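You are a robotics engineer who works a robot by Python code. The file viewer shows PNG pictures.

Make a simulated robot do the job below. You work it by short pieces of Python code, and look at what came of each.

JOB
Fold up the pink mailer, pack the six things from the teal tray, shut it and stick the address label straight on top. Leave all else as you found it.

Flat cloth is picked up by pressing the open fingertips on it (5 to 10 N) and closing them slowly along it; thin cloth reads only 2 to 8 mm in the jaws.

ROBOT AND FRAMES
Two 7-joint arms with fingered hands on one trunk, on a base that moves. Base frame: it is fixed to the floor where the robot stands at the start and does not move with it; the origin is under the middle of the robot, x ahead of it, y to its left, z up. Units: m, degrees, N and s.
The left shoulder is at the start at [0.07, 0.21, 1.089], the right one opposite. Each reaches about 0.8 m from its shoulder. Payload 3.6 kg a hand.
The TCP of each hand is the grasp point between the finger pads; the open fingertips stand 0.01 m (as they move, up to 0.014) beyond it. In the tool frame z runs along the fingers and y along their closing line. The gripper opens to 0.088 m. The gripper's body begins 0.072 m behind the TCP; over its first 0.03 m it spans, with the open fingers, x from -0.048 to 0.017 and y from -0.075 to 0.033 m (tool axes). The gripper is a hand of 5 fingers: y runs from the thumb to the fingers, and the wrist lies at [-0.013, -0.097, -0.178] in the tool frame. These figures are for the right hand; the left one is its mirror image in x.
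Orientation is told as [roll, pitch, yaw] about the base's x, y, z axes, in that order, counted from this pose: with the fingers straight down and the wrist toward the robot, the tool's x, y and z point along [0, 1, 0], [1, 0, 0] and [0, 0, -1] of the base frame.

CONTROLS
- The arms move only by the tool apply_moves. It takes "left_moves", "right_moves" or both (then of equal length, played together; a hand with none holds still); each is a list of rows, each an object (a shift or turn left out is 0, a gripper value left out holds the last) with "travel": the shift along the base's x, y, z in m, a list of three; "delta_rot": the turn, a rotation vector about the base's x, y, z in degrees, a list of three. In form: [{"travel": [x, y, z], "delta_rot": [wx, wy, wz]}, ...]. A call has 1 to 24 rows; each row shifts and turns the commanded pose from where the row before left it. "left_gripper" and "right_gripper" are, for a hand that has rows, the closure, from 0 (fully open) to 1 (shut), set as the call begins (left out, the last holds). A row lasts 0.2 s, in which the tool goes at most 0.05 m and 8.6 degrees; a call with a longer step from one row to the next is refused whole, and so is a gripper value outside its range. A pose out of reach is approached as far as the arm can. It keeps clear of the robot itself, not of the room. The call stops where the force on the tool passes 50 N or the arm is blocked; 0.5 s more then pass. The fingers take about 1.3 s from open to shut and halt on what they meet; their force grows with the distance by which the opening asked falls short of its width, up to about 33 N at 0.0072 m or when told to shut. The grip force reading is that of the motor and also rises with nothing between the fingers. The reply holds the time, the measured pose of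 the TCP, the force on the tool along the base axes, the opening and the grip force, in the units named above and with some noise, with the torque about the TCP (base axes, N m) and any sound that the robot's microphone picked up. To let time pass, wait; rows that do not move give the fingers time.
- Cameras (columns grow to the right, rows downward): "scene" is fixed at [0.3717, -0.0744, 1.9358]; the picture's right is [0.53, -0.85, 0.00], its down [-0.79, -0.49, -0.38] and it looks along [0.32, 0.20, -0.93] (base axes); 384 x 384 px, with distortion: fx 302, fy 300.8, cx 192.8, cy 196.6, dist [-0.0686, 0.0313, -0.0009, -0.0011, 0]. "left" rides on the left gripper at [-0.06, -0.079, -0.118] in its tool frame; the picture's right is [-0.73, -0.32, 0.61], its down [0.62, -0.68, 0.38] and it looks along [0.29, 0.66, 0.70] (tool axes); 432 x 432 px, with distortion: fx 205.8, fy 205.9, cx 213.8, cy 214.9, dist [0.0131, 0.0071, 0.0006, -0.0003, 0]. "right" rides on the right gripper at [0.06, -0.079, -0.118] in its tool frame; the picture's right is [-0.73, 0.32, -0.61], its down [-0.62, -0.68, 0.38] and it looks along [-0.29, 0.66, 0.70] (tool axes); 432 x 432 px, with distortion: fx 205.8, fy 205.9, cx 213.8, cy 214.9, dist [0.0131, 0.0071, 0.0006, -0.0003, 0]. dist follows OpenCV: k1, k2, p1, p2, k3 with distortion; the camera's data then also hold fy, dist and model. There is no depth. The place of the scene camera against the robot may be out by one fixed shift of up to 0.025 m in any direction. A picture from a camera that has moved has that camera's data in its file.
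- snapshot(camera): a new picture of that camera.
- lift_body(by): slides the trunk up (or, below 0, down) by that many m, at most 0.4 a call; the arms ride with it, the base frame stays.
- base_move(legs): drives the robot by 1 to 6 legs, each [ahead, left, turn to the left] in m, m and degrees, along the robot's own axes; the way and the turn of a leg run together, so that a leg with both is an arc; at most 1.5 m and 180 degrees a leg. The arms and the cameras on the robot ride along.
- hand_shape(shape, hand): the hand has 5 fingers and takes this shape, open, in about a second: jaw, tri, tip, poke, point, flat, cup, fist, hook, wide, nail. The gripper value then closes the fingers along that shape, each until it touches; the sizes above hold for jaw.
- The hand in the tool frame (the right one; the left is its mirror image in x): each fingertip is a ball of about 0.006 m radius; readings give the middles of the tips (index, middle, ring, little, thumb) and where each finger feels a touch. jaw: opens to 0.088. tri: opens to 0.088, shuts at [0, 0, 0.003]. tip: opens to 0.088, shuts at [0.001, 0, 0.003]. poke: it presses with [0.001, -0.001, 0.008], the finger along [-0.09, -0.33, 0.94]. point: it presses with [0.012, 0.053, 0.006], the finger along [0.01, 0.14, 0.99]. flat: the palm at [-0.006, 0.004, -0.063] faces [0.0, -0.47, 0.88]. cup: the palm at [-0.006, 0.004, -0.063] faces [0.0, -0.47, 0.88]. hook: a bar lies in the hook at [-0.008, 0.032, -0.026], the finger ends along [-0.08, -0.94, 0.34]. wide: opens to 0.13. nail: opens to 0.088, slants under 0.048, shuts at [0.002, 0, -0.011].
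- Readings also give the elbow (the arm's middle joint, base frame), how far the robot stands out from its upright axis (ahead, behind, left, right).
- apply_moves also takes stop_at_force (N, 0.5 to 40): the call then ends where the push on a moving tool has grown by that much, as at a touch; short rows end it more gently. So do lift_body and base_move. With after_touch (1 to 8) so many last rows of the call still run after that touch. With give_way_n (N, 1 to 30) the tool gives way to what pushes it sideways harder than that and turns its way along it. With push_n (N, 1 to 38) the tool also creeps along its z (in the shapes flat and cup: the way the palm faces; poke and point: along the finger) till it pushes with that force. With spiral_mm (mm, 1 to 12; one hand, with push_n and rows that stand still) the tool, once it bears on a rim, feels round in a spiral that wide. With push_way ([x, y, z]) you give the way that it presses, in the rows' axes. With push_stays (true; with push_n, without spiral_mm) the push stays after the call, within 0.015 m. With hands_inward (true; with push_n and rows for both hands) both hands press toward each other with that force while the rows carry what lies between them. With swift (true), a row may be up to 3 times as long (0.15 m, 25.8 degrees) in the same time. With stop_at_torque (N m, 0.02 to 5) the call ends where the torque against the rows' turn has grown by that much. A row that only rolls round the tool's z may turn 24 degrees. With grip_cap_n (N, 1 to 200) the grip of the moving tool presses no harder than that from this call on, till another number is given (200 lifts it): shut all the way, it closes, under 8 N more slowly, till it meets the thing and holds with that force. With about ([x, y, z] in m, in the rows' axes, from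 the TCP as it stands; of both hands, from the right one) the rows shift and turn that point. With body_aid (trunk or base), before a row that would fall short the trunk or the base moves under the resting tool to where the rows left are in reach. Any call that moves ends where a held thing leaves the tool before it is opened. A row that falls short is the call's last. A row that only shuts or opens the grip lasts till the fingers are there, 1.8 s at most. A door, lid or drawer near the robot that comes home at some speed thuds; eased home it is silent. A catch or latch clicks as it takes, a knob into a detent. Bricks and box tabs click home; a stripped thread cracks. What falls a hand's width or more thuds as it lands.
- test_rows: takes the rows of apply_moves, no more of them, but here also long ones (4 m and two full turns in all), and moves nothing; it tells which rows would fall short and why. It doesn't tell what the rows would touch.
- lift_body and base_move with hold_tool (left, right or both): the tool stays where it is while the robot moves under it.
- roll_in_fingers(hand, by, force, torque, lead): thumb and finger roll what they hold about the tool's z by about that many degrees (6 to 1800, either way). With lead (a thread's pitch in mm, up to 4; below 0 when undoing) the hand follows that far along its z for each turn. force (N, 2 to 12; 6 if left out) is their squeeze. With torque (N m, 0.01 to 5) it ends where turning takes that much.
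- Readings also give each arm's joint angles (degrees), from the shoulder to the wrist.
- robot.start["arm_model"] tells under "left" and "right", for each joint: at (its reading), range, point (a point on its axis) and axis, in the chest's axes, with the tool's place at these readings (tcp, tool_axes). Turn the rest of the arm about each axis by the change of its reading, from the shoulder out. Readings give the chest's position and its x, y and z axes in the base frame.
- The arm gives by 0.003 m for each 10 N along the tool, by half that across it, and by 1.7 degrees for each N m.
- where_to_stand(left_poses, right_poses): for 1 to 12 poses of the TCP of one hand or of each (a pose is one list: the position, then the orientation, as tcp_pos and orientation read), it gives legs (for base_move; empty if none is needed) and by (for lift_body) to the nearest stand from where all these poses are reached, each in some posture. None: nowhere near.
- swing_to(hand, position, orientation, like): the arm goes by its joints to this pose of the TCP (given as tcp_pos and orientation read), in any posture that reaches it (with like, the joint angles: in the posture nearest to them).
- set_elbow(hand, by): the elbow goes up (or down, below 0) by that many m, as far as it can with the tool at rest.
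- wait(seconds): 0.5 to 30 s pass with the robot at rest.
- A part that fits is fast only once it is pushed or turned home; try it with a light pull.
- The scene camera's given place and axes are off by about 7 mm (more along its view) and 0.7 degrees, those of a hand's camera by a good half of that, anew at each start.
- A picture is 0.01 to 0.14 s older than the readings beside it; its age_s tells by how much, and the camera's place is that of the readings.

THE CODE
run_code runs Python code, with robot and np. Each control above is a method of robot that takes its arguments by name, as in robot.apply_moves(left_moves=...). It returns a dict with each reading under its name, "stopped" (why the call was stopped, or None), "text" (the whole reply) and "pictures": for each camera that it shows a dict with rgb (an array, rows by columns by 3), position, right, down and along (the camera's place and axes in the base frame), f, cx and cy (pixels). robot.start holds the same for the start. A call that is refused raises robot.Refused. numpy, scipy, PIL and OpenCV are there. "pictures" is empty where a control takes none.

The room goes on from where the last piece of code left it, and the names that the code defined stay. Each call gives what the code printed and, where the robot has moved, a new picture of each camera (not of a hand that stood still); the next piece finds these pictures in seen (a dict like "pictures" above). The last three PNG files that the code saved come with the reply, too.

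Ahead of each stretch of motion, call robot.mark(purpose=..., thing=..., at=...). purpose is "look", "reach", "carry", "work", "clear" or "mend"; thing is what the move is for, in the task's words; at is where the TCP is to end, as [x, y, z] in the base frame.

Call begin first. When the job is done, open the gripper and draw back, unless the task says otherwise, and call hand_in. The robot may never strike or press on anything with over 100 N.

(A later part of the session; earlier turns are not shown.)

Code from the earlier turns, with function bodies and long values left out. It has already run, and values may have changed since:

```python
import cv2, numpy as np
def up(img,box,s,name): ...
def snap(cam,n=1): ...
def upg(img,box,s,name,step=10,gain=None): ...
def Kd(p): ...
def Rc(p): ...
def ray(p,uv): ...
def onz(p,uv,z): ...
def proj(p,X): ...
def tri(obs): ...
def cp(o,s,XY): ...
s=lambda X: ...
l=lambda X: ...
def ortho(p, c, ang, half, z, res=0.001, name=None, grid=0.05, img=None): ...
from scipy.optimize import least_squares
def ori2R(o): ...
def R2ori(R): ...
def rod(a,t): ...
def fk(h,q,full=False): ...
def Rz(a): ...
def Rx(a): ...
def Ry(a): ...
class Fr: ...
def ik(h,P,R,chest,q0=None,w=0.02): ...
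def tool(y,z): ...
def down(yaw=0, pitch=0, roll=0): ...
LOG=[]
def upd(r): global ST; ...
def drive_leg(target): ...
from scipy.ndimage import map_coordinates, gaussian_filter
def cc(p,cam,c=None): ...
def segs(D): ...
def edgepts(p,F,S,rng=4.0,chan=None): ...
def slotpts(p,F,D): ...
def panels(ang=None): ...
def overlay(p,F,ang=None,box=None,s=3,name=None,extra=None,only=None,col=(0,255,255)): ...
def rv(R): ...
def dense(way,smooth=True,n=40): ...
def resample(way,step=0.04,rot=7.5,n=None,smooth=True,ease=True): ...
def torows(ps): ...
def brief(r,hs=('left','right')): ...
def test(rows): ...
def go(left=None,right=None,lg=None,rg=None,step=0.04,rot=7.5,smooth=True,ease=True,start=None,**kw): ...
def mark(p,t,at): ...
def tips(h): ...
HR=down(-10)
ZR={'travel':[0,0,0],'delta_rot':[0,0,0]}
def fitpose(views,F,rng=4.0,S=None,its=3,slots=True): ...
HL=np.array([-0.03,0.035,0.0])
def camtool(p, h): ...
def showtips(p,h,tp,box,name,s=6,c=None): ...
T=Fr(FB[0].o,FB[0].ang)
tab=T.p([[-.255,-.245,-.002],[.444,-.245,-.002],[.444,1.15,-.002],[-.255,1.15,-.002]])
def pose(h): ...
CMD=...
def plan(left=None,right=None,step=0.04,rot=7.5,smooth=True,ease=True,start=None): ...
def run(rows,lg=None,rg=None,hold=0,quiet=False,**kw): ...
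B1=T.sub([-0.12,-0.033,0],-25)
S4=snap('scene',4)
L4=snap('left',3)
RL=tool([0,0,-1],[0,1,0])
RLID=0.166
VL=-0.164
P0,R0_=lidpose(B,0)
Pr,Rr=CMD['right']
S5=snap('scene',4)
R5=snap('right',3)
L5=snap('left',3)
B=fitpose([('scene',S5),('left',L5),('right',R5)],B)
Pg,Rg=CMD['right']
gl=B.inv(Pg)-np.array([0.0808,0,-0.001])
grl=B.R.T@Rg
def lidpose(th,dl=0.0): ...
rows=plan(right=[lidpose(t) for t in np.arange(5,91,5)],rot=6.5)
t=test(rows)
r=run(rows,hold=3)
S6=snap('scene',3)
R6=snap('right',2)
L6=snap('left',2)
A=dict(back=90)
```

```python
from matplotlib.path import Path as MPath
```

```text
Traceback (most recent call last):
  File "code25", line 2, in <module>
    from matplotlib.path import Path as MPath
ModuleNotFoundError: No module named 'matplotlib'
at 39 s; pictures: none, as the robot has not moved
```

```python
ANG0=dict(back=0,front=0,lid=0,tuck=0,dL=0,dR=0,eBL=0,eBR=0,eFL=0,eFR=0,sL=0,sR=0,iL=0,iR=0)
def ispink(c):
    R,G,Bc=c[...,0],c[...,1],c[...,2]
    return ((R-G)/(R+1)>0.11)&((Bc-G)/(np.abs(R-G)+1)>-0.25)&(R>85)
def inpoly(q,poly):
    x,y=q[:,0],q[:,1]; ins=np.zeros(len(q),bool)
    for (x0,y0),(x1,y1) in zip(poly,np.roll(poly,-1,0)):
        ins^=((y0>y)!=(y1>y))&(x<(x1-x0)*(y-y0)/(y1-y0+1e-12)+x0)
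    return ins
def samples(A,sp=0.012):
    out=[]
    for n,(M,pts) in panels(A).items():
        loc=(np.c_[pts,np.ones(len(pts))]@np.linalg.inv(M).T)[:,:2]; cen=loc.mean(0)
        for a,b in zip(loc,np.roll(loc,-1,0)):
            L=np.linalg.norm(b-a); t=(b-a)/L; nn=np.array([t[1],-t[0]]); nn*=np.sign(nn@(a-cen))
            k=int(L/sp)
            for i in range(k): out.append((n,a+(b-a)*(i+.5)/k,t,nn))
    return out
def world(F,A,S):
    Pn=panels(A); M=np.array([Pn[s[0]][0] for s in S]); loc=np.array([[*s[1],0,1] for s in S])
    return F.p(np.einsum('nij,nj->ni',M,loc)[:,:3]),M
def track(views,F,A,free,rng=(8,5,3,2),pose_free=True,only=None,verbose=True,gmin=6,fz=False):
    A={**ANG0,**A}; S=[s for s in samples(A) if only is None or s[0] in only]; F0=F; A0=dict(A)
    for rg in rng:
        X,M=world(F,A,S); tg=np.einsum('nij,nj->ni',M[:,:3,:2],np.array([s[2] for s in S]))@F.R.T; nr=np.einsum('nij,nj->ni',M[:,:3,:2],np.array([s[3] for s in S]))@F.R.T
        obs=[]; Pn=panels(A)
        for cam,p in views:
            q=cc(p,cam); im=p.get('rgbf',p['rgb'].astype(float)); H,W=im.shape[:2]; rr=rg*(0.55 if cam=='scene' else 1.3)
            d=X-q['position']; dist=np.linalg.norm(d,axis=1); vis=(d@q['along'])/dist>0.55
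            cl=F.inv(q['position']); dl=F.inv(X)-cl
            for n,(Mp,pts) in Pn.items():
                Mi=np.linalg.inv(Mp); c_=Mi[:3,:3]@cl+Mi[:3,3]; d_=dl@Mi[:3,:3].T; t=-c_[2]/(d_[:,2]+1e-12); hit=c_[:2]+d_[:,:2]*t[:,None]
                loc=(np.c_[pts,np.ones(len(pts))]@Mi.T)[:,:2]
                vis&=~((t>0)&((1-t)*dist>0.004)&inpoly(hit,loc))
            idx=np.where(vis)[0]
            if not len(idx): continue
            uv=proj(q,X[idx]); t2=proj(q,X[idx]+tg[idx]*.001)-uv; t2/=np.linalg.norm(t2,axis=1)[:,None]; n2=np.c_[-t2[:,1],t2[:,0]]
            n2*=np.sign(np.sum(n2*(proj(q,X[idx]+nr[idx]*.001)-uv),1))[:,None]
            ss=np.arange(-rr-3,rr+3.01,.5); Q=uv[:,None]+ss[None,:,None]*n2[:,None]
            ok=(Q.min((1,2))>1)&(Q[...,0].max(1)<W-2)&(Q[...,1].max(1)<H-2)
            col=np.stack([map_coordinates(im[...,c],[Q[...,1],Q[...,0]],order=1,mode='nearest') for c in range(3)],-1)
            col=gaussian_filter(col,(0,1,0)); g=np.linalg.norm(np.gradient(col,axis=1),axis=-1)*2
            pk=ispink(col); ins=np.roll(pk,5,1); outdark=np.roll((col[...,0]-col[...,1]<18)&(col[...,0]<125),-5,1)
            sc=g*ins*(~outdark)*np.exp(-(ss/rr)**2*0.7); sc[:,:6]=0; sc[:,-6:]=0
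            j=sc.argmax(1); ar=np.arange(len(j)); jj=np.clip(j,1,len(ss)-2); g0,g1,g2=g[ar,jj-1],g[ar,jj],g[ar,jj+1]
            ok&=(sc.max(1)>gmin)&(g1>=g0)&(g1>=g2); off=ss[jj]+0.5*np.clip(0.5*(g0-g2)/(g0-2*g1+g2-1e-9),-1,1)
            obs.append((q,idx[ok],(uv+off[:,None]*n2)[ok],n2[ok],0.5 if cam=='scene' else 1.2))
        def un(x): return Fr([x[0],x[1],F.o[2]],x[2]),{**A,**dict(zip(free,x[3:]))}
        def res(x):
            G,A2=un(x); X2,_=world(G,A2,S)
            r=[np.sum((proj(q,X2[i])-m)*n,1)/sg for q,i,m,n,sg in obs if len(i)]
            k=1 if pose_free else 1e-3
            return np.concatenate(r+[(x[:2]-F0.o[:2])/(.02*k),[(x[2]-F0.ang)/(8*k)],(x[3:]-np.array([A0[f] for f in free]))/25])
        sol=least_squares(res,np.r_[F.o[:2],F.ang,[A[f] for f in free]],loss='cauchy',f_scale=max(1,rg/3),x_scale=np.r_[.001,.001,.3,[1]*len(free)],max_nfev=15)
        F,A=un(sol.x)
    if verbose: print('track',T.inv(F.o)[:2],round(F.ang-T.ang,1),{f:round(float(A[f]),1) for f in free},'med',np.median(np.abs(sol.fun)).round(2),[len(o[1]) for o in obs])
    return F,A
def look(n=3): 
    return [(c,snap(c,n)) for c in ('scene','left','right')]
def show(V,F,A,sbox=(190,160,384,354),ss=4.5,extra=None):
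    for (c,p),nm in zip(V,'abc'):
        overlay(cc(p,c),F,A,sbox if c=='scene' else None,ss if c=='scene' else 2,nm+'.png',extra)
V=[('scene',S6),('left',L6),('right',R6)]
piv=B.p([-0.03,0.03,0]); Bg=Fr(piv+Rz(-2.5)@(B.o-piv),B.ang-2.5)
Bn,A=track(V,Bg,dict(back=84,dR=6),['back','lid','dR','tuck','dL'])
show(V,Bn,A)
```

```text
track [-0.1269 -0.0229] -27.0 {'back': 80.5, 'lid': 6.9, 'dR': 6.4, 'tuck': -0.8, 'dL': -0.2} med 0.35 [233, 13, 171]
at 39 s; pictures: a.png, b.png, c.png
```

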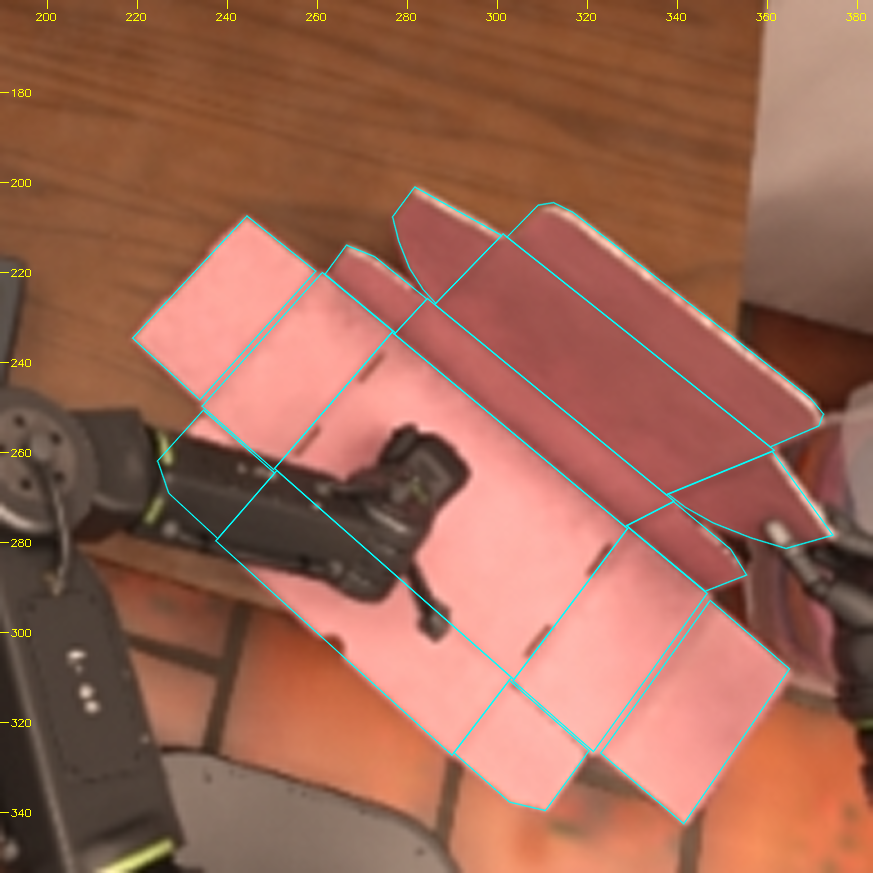

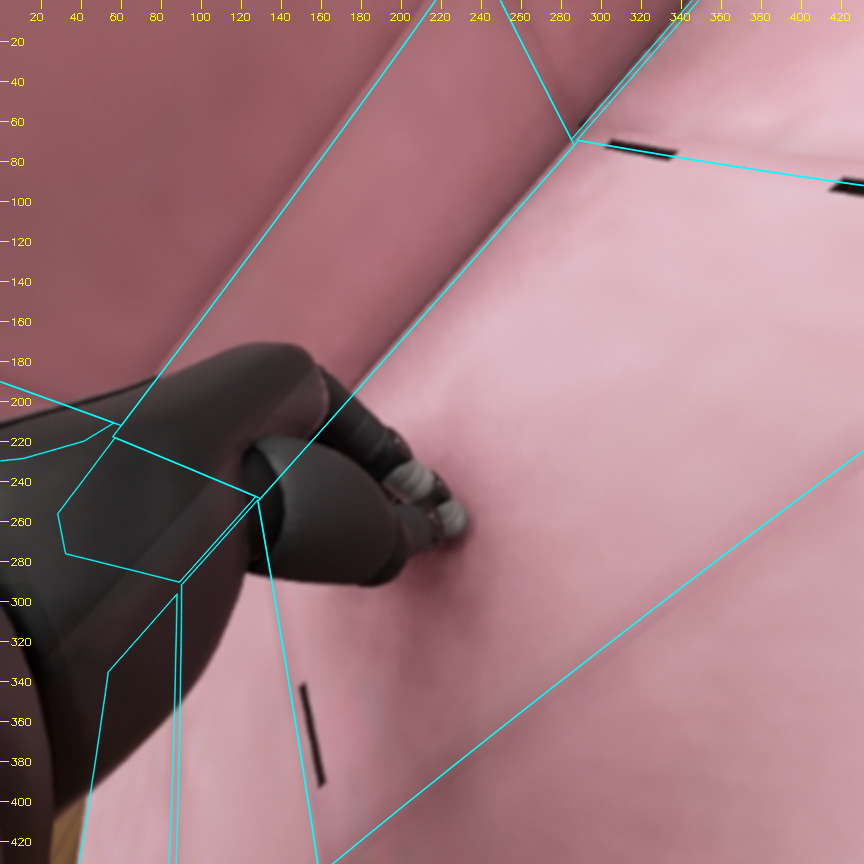

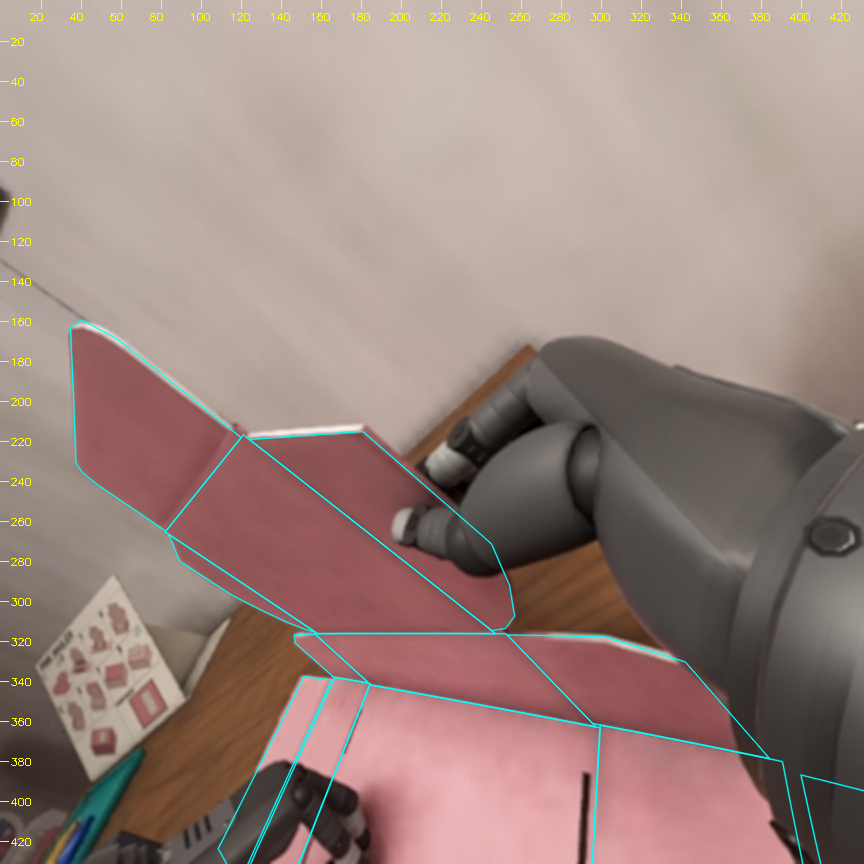

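```python
Bold=B; B=Bn
def about(F,pt,axis,ang,PR):
    Rw=rod(F.R@np.array(axis,float),np.radians(ang)); c=F.p(pt); return c+Rw@(PR[0]-c),Rw@PR[1]
cur=CMD['right']
way=[about(B,[0.0808,0,-0.001],[0,-1,0],a,cur) for a in np.linspace(5,30,6)]
rows=plan(right=way,rot=6); t=test(rows); assert 'every row' in t
mark('work','pink mailer (over-fold the back wall)',way[-1][0])
r=run(rows,hold=3)
print(B.R.T@np.array(r['right_mean force']), r['left_mean force'])
V=look(2)
Bn,A=track(V,B,{**A,'back':A['back']+30},['back','lid','dR'])
show(V,Bn,A)
```

```text
TEST 6 rows: every row is in reach
right fingertips at the last pose, as now bent (base frame): [[0.687, -0.447, 0.942], [0.695, -0.449, 0.93], [0.7, -0.453, 0.917], [0.704, -0.464, 0.907], [0.68, -0.447, 0.932]]
t 40.8 stopped: None
  right [0.6867, -0.4489, 0.9385] [88.6, -30.1, -8.0] F [-1.5, -1.9, 4.3] M [0.04, 0.02, -0.04] open 0.0 grip 11.9 q [-24.9, 29.4, -10.0, 123.8, -8.7, 17.1, 96.1]
  | left_mean force: [-0.83, 1.12, 5.23]
  | right_mean force: [-0.78, -2.36, 3.07]
  | right_touch: [[0.0051, 0.0009, 0.0041], [-0.0078, -0.0016, 0.0029], [-0.0233, -0.0045, 0.0002], -, [0.0015, -0.0043, 0.0015]]
  | right joints allow a turn about the tool's z of: [220.0, -360.0]
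  err right [-1.4  0.8  3.7] [ 0.2 -0.3  0.3]
[-0.3232 -2.4645  3.07  ] [-0.83, 1.12, 5.23]
track [-0.1288 -0.018 ] -28.8 {'back': 108.4, 'lid': 6.9, 'dR': -1.9} med 0.54 [125, 4, 52]
at 41 s; pictures: scene, right, a.png, b.png, c.png
```

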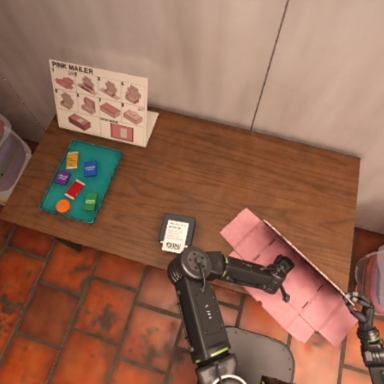

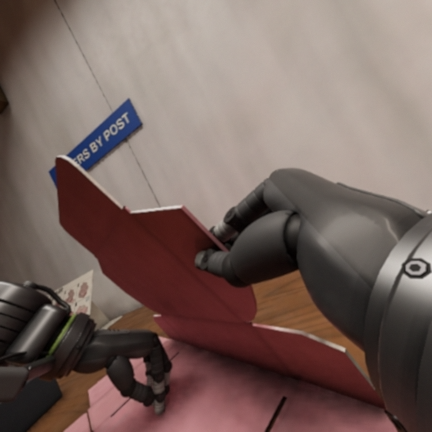

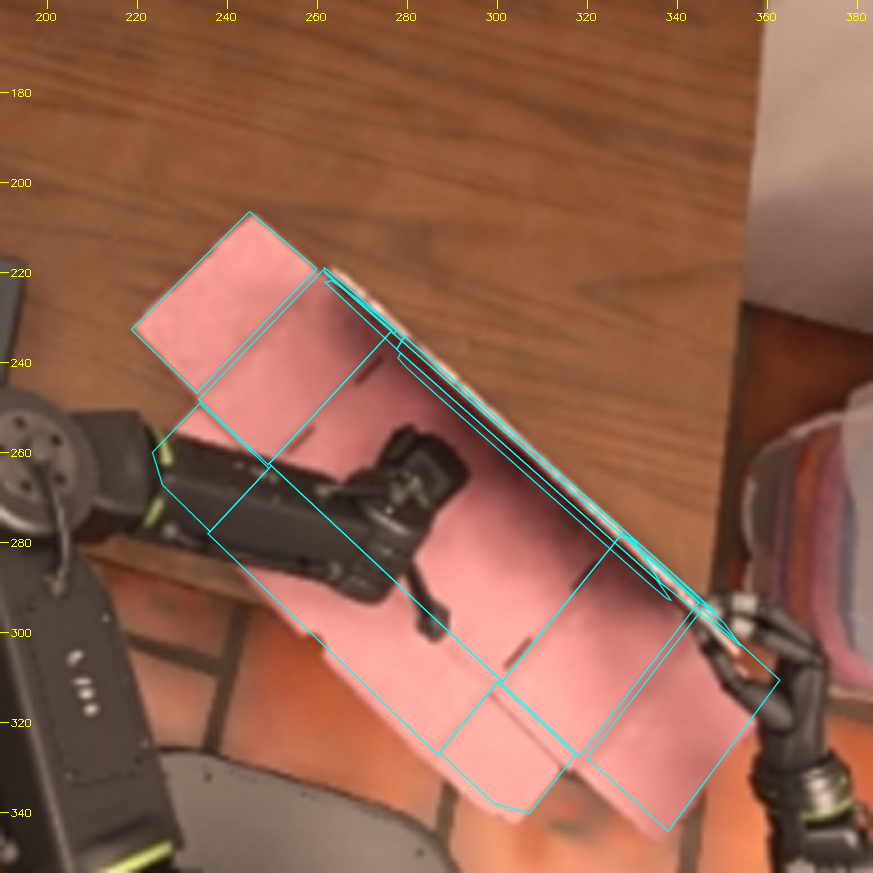

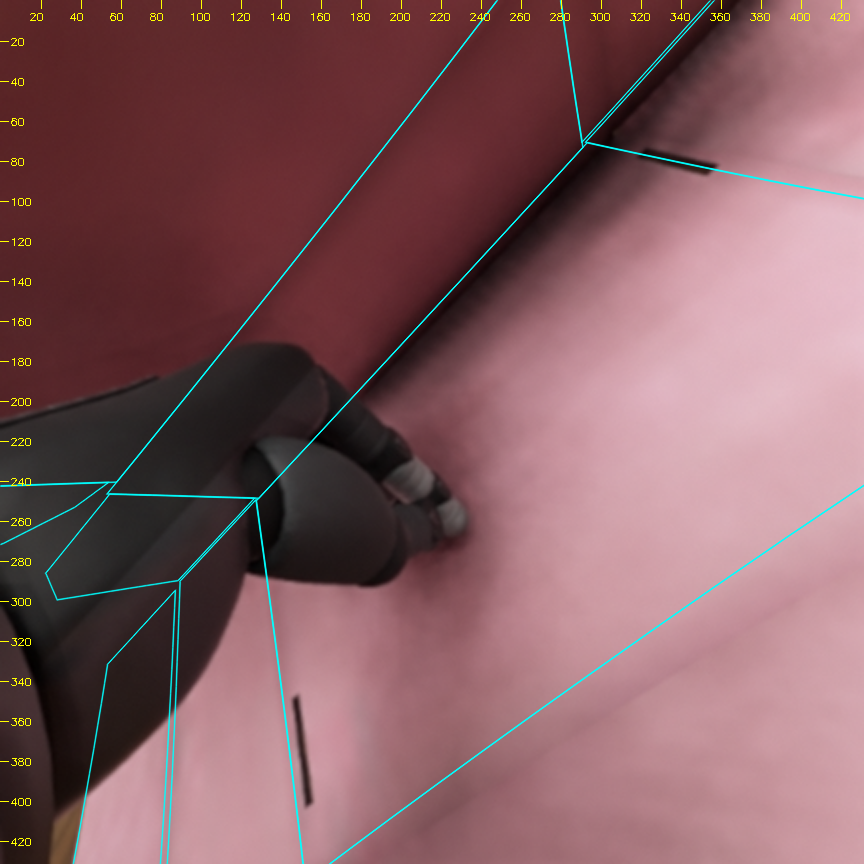

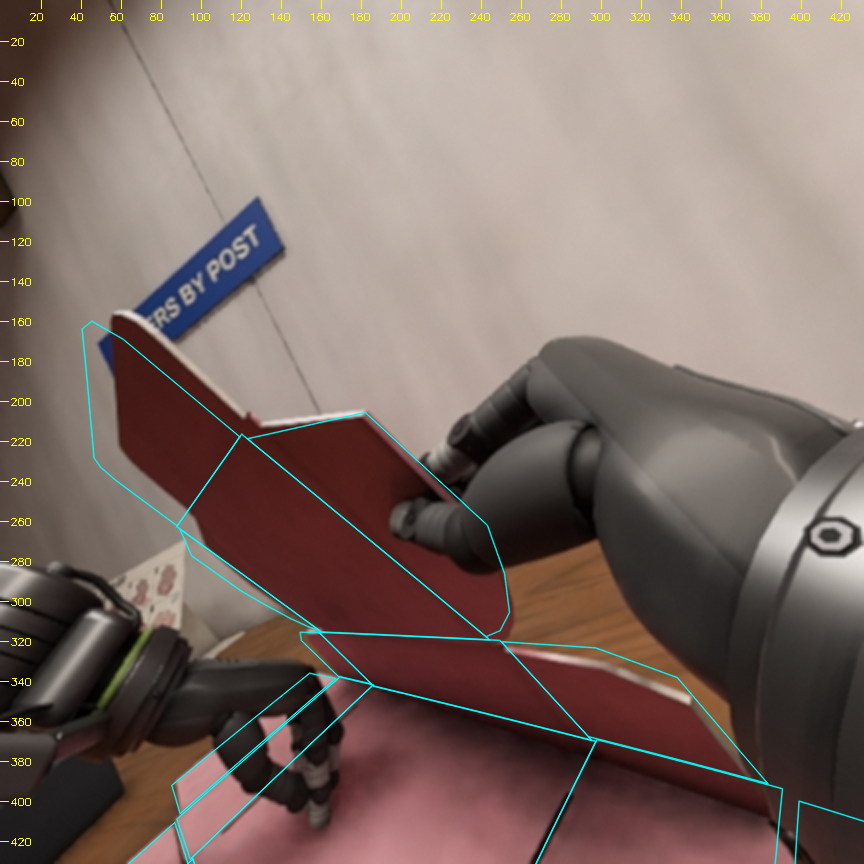

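```python
def ispink(c):
    R,G,Bc=c[...,0],c[...,1],c[...,2]
    return ((R-G)/(R+1)>0.11)&((Bc-G)/(np.abs(R-G)+1)>-0.25)&((R>85)|(R-G>25))
Bg=Fr(piv+Rz(-3)@(B.o-piv),B.ang-3)
Bn,A=track(V,Bg,dict(back=109,lid=2,dR=8),['back','lid','dR'])
show(V,Bn,A); A110=dict(A)
```

```text
track [-0.1348 -0.0158] -30.5 {'back': 107.9, 'lid': 3.7, 'dR': -0.8} med 0.23 [204, 5, 81]
at 41 s; pictures: a.png, b.png, c.png
```

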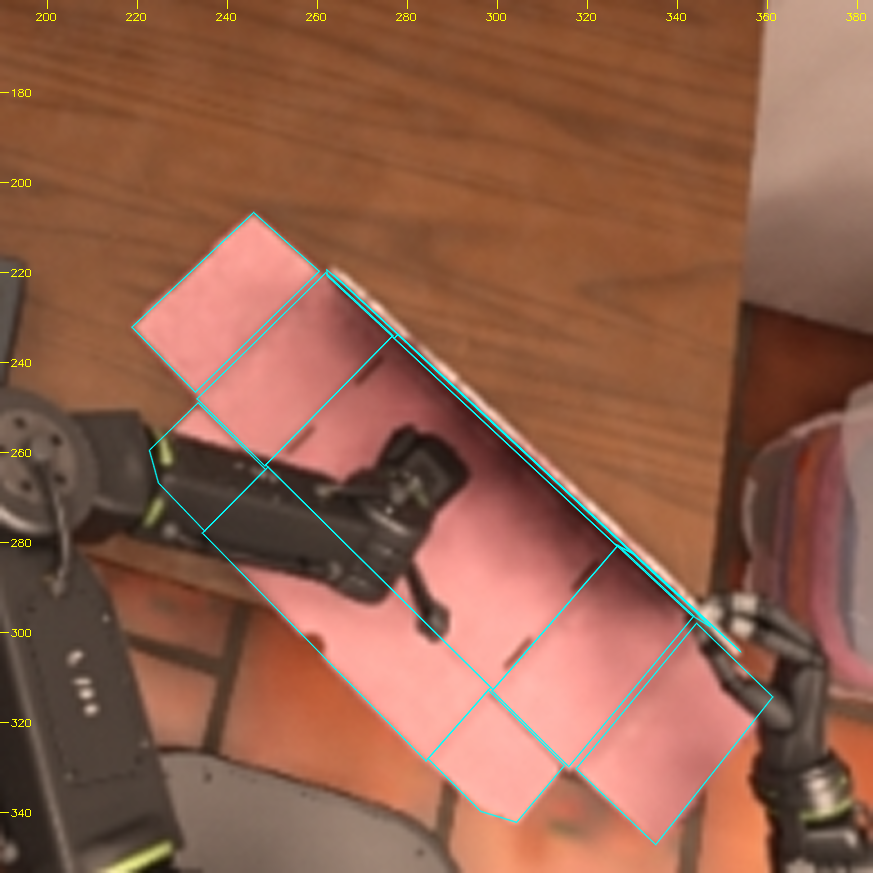

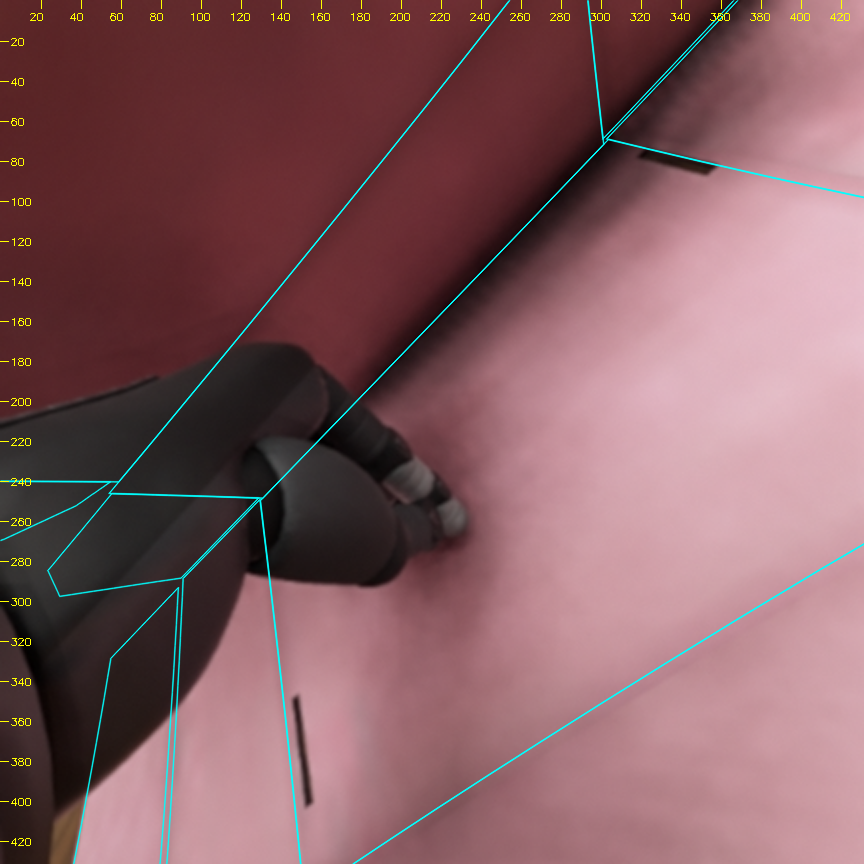

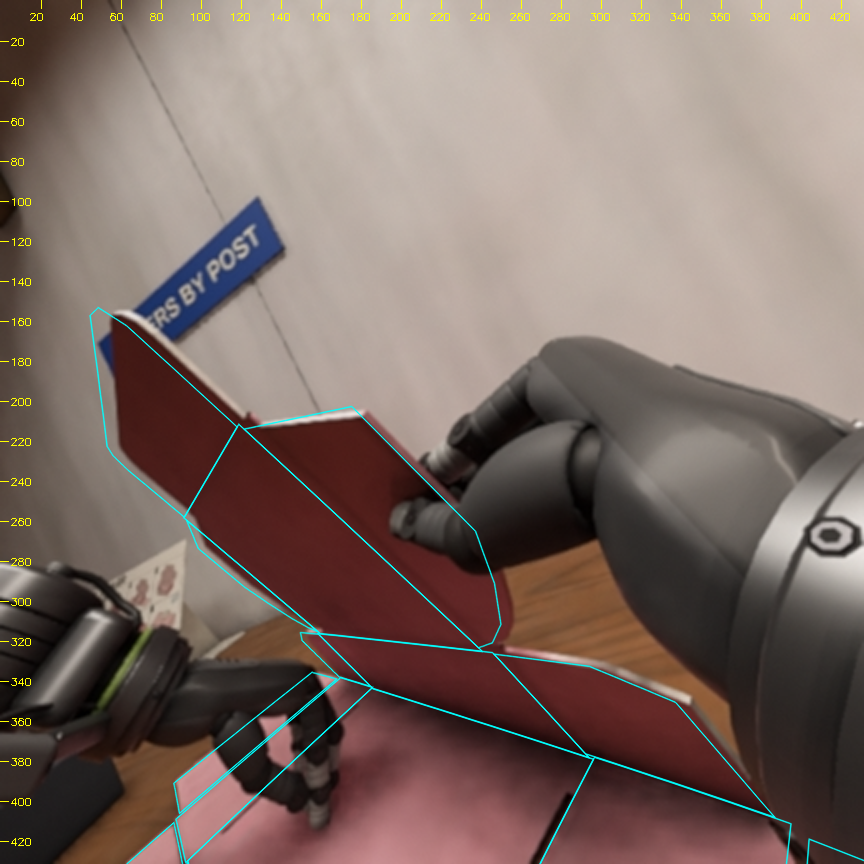

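```python
cur=CMD['right']; Bm=Fr(piv+Rz(-2)@(B.o-piv),B.ang-2)
way=[about(Bm,[0.0808,0,-0.001],[0,-1,0],a,cur) for a in np.linspace(-5,-22,4)]
mark('work','pink mailer (ease the back wall upright)',way[-1][0])
r=go(right=way,rot=6,hold=3)
print(B.R.T@np.array(r['right_mean force']), r['left_mean force'])
V=look(2)
Bn,A=track(V,Bm,dict(back=90,lid=-3,dR=3),['back','lid','dR'])
show(V,Bn,A)
```

```text
t 42.5 stopped: None
  right [0.7491, -0.4637, 0.9499] [90.4, -8.1, -8.4] F [-0.2, 0.4, -2.1] M [0.02, 0.0, -0.01] open 0.0 grip 11.8 q [-15.5, 39.5, -11.3, 123.9, 5.7, -0.5, 111.4]
  | left_mean force: [0.39, 2.42, 7.61]
  | right_mean force: [0.34, -1.45, -2.56]
  | right_touch: [[0.0045, 0.0002, 0.0037], [-0.0081, -0.0024, 0.0022], [-0.0224, -0.0048, -0.0002], -, [-0.0003, -0.0044, 0.0025]]
  | right joints allow a turn about the tool's z of: [190.0, -360.0]
  err right [ 1.5 -0.3  0.2] [ 0.2 -0.3  0.1]
[ 0.6061 -1.3604 -2.56  ] [0.39, 2.42, 7.61]
track [-0.1349 -0.0154] -30.2 {'back': 84.5, 'lid': 3.7, 'dR': -1.8} med 0.36 [228, 48, 186]
at 43 s; pictures: scene, right, a.png, b.png, c.png
```

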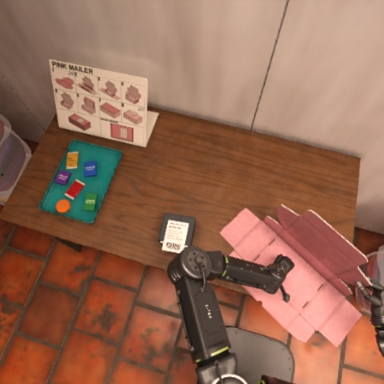

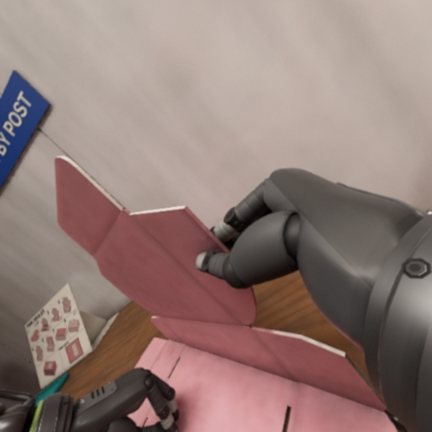

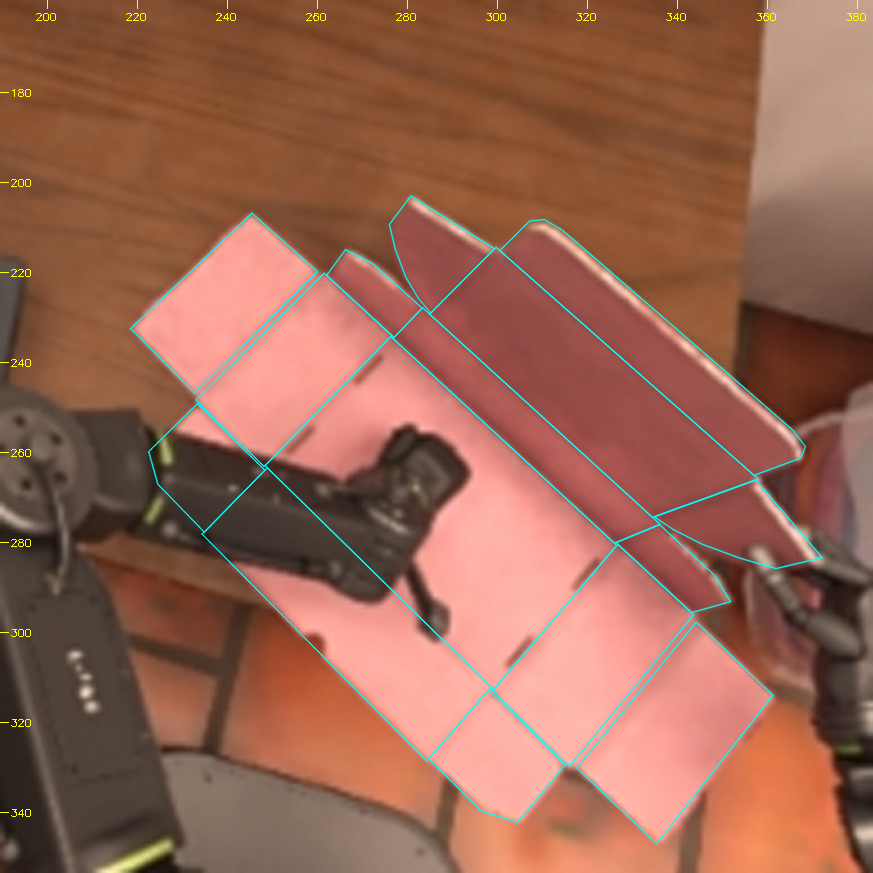

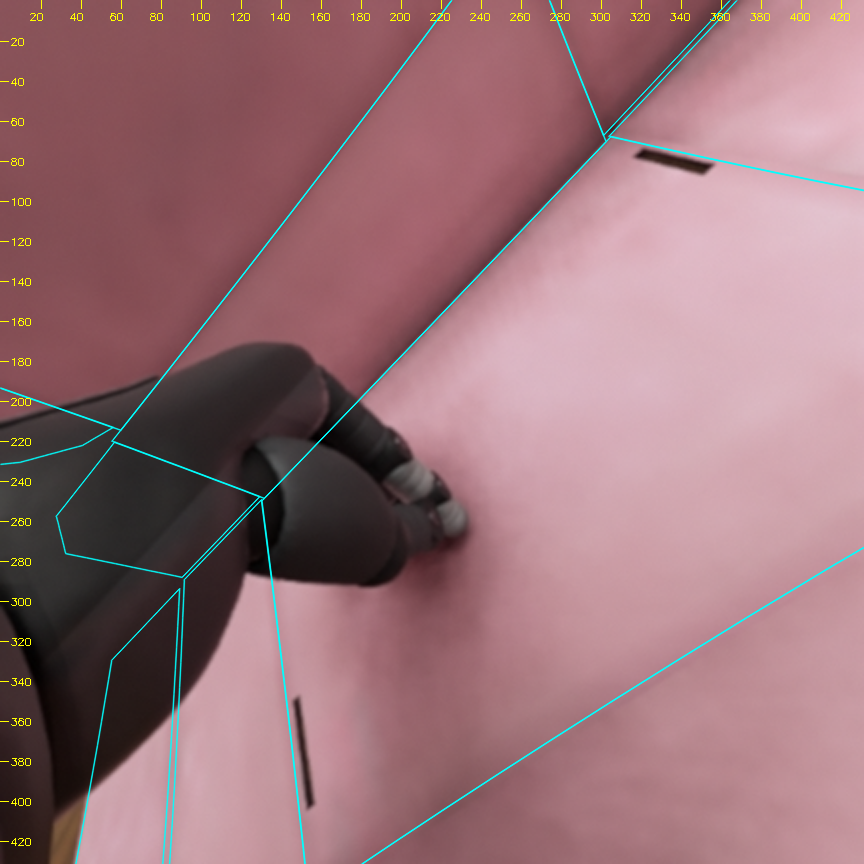

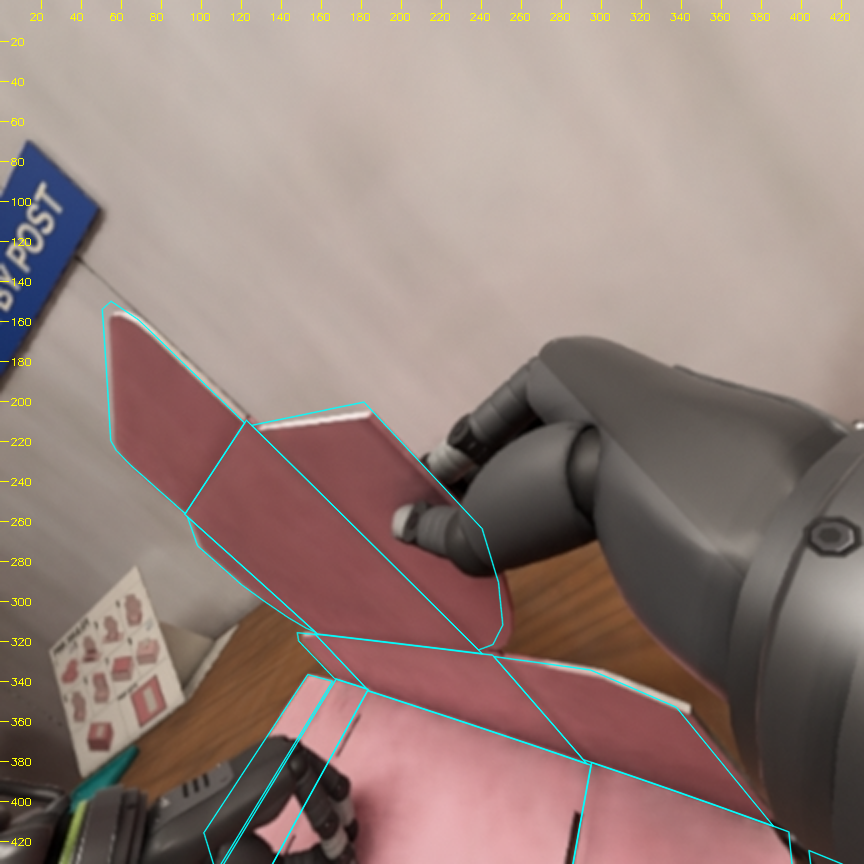

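```python
B=Bn
r=upd(robot.wait(seconds=1.5)); print(r['text'])
for e,F in [(e,F) for e in LOG[-4:] for F in [B]]:
    P=F.inv(e['right_tcp_pos'])-[0.0808,0,-0.001]; f=F.R.T@np.array(e.get('right_mean force',e['right_wrist_force'])); m=F.R.T@np.array(e['right_moment'])
    print(e['time_s'],P,f,m,'M about hinge',np.cross(P,f)[1],np.cross(P,f)[1]+m[1], 'L',F.R.T@np.array(e.get('left_mean force',e['left_wrist_force'])),e['left_moment'])
upg(V[2][1]['rgb'],(0,270,200,432),5,'a.png',0)
```

```text
time_s: 44.0
left_tcp_pos: [0.6886, -0.2554, 0.792]
left_orientation: [0.0, 0.0, -17.9]
left_wrist_force: [0.4, 2.2, 6.6]
left_mean force: [0.17, 2.17, 7.28]
left_still pressing with: 7
left_moment: [-0.02, -0.03, -0.03]
left_opening: 0.0
left_finger_force: 14.9
left_shape: jaw
left_fingertips: [[-0.0026, 0.0003, 0.0028], [0.0099, 0.0023, 0.0019], [0.0227, 0.002, -0.0003], [0.036, 0.0046, -0.0101], [0.0026, 0.0047, -0.0016]]
left_joint angles: [83.8, 37.5, -119.9, 114.2, 28.4, -43.8, 75.1]
left_elbow: [0.4708, 0.0061, 1.1182]
right_tcp_pos: [0.7493, -0.4639, 0.9499]
right_orientation: [90.4, -8.0, -8.4]
right_wrist_force: [0.3, -1.6, -2.0]
right_mean force: [0.12, -1.53, -2.44]
right_moment: [0.03, 0.03, 0.0]
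right_opening: 0.0
right_finger_force: 12.5
right_shape: jaw
right_fingertips: [[0.0042, 0.0031, 0.0039], [-0.0091, 0.0028, 0.0023], [-0.0226, 0.0003, -0.0007], [-0.0343, 0.0009, -0.0108], [0.0, -0.008, 0.0015]]
right_touch: [[0.005, -0.0004, 0.0042], [-0.0081, -0.0025, 0.0024], [-0.0223, -0.0052, -0.0002], -, [-0.0016, -0.004, 0.0017]]
right_joint angles: [-15.5, 39.5, -11.3, 123.9, 5.7, -0.5, 111.4]
right_elbow: [0.4119, -0.8234, 0.9204]
trunk travel left (down, up): [-0.695, 0.245]
robot x, y, heading: [0.2681, -0.4423, 16.1]
stands out: [0.503, 0.267, 0.449, 0.478]
chest position: [0.2699, -0.446, 1.1588]
chest axes: [[0.9606, 0.278, -0.0015], [-0.278, 0.9606, 0.0005], [0.0016, -0.0001, 1.0]]
38.9 [ 0.0346 -0.1619  0.1712] [ 1.5918 -1.7162 -1.2   ] [ 0.017  -0.0267 -0.03  ] M about hinge 0.3139781347423332 0.2872831166022591 L [-1.5054  0.7484  5.16  ] [-0.03, -0.02, 0.01]
40.8 [-0.0519 -0.1645  0.1557] [-0.1867 -2.4785  3.07  ] [ 0.034   0.0291 -0.04  ] M about hinge 0.13015647358794621 0.15922851268852928 L [-1.076   0.8863  5.23  ] [0.01, 0.0, 0.02]
42.5 [ 0.0123 -0.1638  0.1671] [ 0.6803 -1.3249 -2.56  ] [ 0.0194  0.0048 -0.01  ] M about hinge 0.14505360803905856 0.1498859053278587 L [-0.2063  2.4425  7.61  ] [-0.06, -0.01, -0.02]
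44.0 [ 0.0125 -0.1639  0.1671] [ 0.4861 -1.4557 -2.44  ] [0.0219 0.0364 0.    ] M about hinge 0.11173513666172072 0.1480947493793951 L [-0.3593  2.1468  7.28  ] [-0.02, -0.03, -0.03]
at 44 s; pictures: scene, a.png
```

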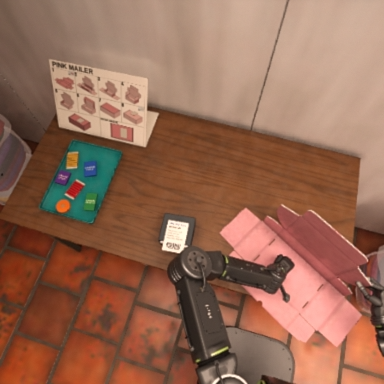

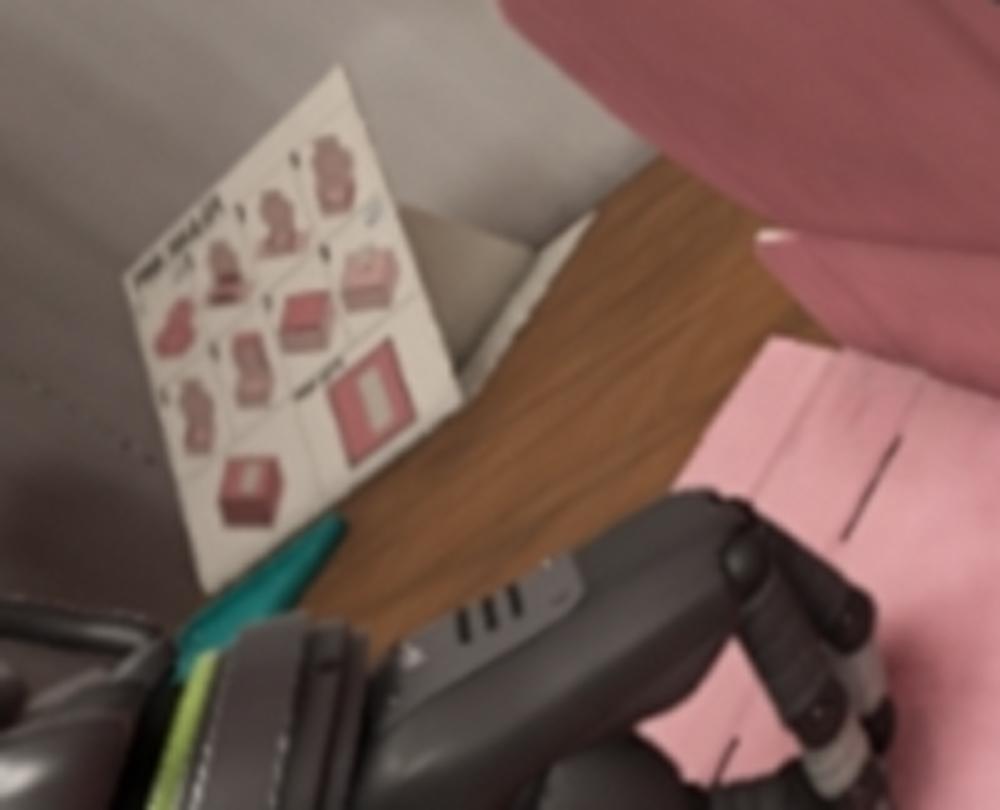

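```python
Pl,Rl=CMD['left']; ct=tips('left')[0]-[0,0,0.006]; ax=Rl[:,0]
def aboutw(c,ax,ang,PR):
    Rw=rod(ax,np.radians(ang)); return c+Rw@(PR[0]-c),Rw@PR[1]
wayL=[aboutw(ct,ax,-a,(Pl,Rl)) for a in (8,16,24)]
print(wayL[-1][1][:,2],wayL[-1][0]-Pl)
rowsL=plan(left=wayL,rot=6); t1=test(rowsL)
cur=CMD['right']
def ovb(a):
    P,R=about(B,[0.0808,0,-0.001],[0,-1,0],a,cur); c=B.inv(P)-[0.0808,0,-0.001]; rad=np.array([c[0],0,c[2]]); rad/=np.linalg.norm(rad)
    lag=np.clip((a-15)/40,0,1)
    return P-B.R@rad*0.002*lag,about(B,[0,0,0],[0,-1,0],a-12*lag,cur)[1]
way=[ovb(a) for a in np.linspace(5,52,10)]
rows=plan(right=way,rot=6,step=0.018); t2=test(rows)
print(B.inv(way[-1][0]+way[-1][1]@[-0.013,-0.097,-0.178]))
assert 'every row' in t1 and 'every row' in t2
mark('work','pink mailer (hold the bottom down)',wayL[-1][0])
r=run(rowsL,push_n=8,push_stays=True,push_way=[0,0,-1],hold=1)
print(B.inv(tips('left')))
```

```text
[ 0.3861 -0.1263 -0.9138] [-0.0037  0.0012 -0.001 ]
TEST 5 rows: every row is in reach
left fingertips at the last pose, as now bent (base frame): [[0.685, -0.259, 0.786], [0.691, -0.247, 0.788], [0.694, -0.234, 0.789], [0.696, -0.221, 0.799], [0.689, -0.255, 0.791]]
TEST 10 rows: every row is in reach
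right fingertips at the last pose, as now bent (base frame): [[0.617, -0.427, 0.898], [0.627, -0.431, 0.89], [0.634, -0.436, 0.878], [0.642, -0.447, 0.872], [0.613, -0.429, 0.887]]
[-0.0827 -0.3504  0.0391]
t 45.7 stopped: None
  left [0.6863, -0.2548, 0.7919] [0.1, -24.1, -17.9] F [1.0, 0.6, 5.9] M [0.03, -0.06, 0.0] open 0.0 grip 15.3 q [60.9, 48.7, -107.3, 118.4, -19.4, -42.3, 92.3]
  | right_touch: [[0.0055, -0.0006, 0.004], [-0.0083, -0.002, 0.0017], [-0.0218, -0.0044, 0.0006], -, [-0.0012, -0.0041, 0.0019]]
  | left joints allow a turn about the tool's z of: [290.0, -50.0]
  err left [0. 0. 0.] [0. 0. 0.]
[[-0.0183  0.0203  0.0053]
 [-0.016   0.0326  0.0065]
 [-0.0163  0.0455  0.0089]
 [-0.017   0.0589  0.0189]
 [-0.0157  0.0254  0.0112]]
at 46 s; pictures: scene, left
```

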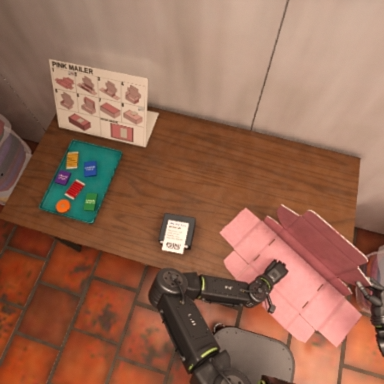

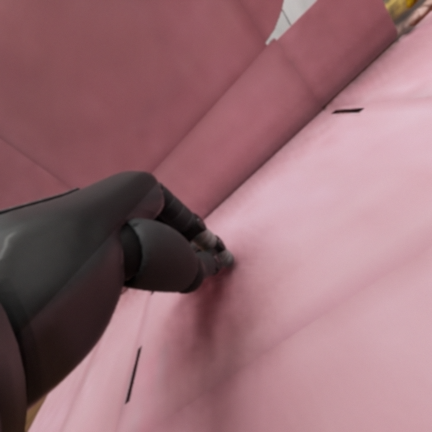

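```python
way=[ovb(a) for a in np.linspace(5,49,10)]
mark('work','pink mailer (over-fold the back wall)',way[-1][0])
r=go(right=way,rot=6,step=0.018,hold=3)
def hm(F,e,h='right',pt=(0.0808,0,-0.001),ax=1):
    P=F.inv(e[h+'_tcp_pos'])-pt; f=F.R.T@np.array(e.get(h+'_mean force',e[h+'_wrist_force'])); m=F.R.T@np.array(e[h+'_moment'])
    print('P',P,'f',f,'m',m,'M',round(np.cross(P,f)[ax],3),round(np.cross(P,f)[ax]+m[ax],3))
V=look(2)
Bn,A=track(V,B,dict(back=132,lid=-4,dR=3),['back','lid','dR'])
hm(Bn,r); show(V,Bn,A)
```

```text
t 48.3 stopped: None
  right [0.6222, -0.4334, 0.9021] [85.5, -46.8, -6.1] F [-0.5, -1.9, 2.3] M [-0.03, -0.09, -0.04] open 0.0 grip 12.1 q [-31.5, 21.1, -11.4, 118.0, -18.0, 35.6, 80.1]
  | left_mean force: [-0.57, 0.42, 8.82]
  | right_mean force: [-0.95, -1.44, 2.57]
  | right_touch: [[0.0059, 0.0004, 0.0042], [-0.0084, -0.0008, 0.0024], [-0.0223, -0.002, 0.0005], -, [0.0, -0.004, 0.0024]]
  | right joints allow a turn about the tool's z of: [70.0, -220.0]
  err right [-0.8  0.3  0.2] [ 0.1 -0.3  0.2]
track [-0.1347 -0.0141] -30.8 {'back': 134.5, 'lid': -8.7, 'dR': -3.3} med 0.35 [209, 14, 80]
P [-0.116  -0.1666  0.1193] f [-0.5569 -1.6328  2.57  ] m [-0.0064 -0.0947 -0.04  ] M 0.232 0.137
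at 48 s; pictures: scene, right, a.png, b.png, c.png
```

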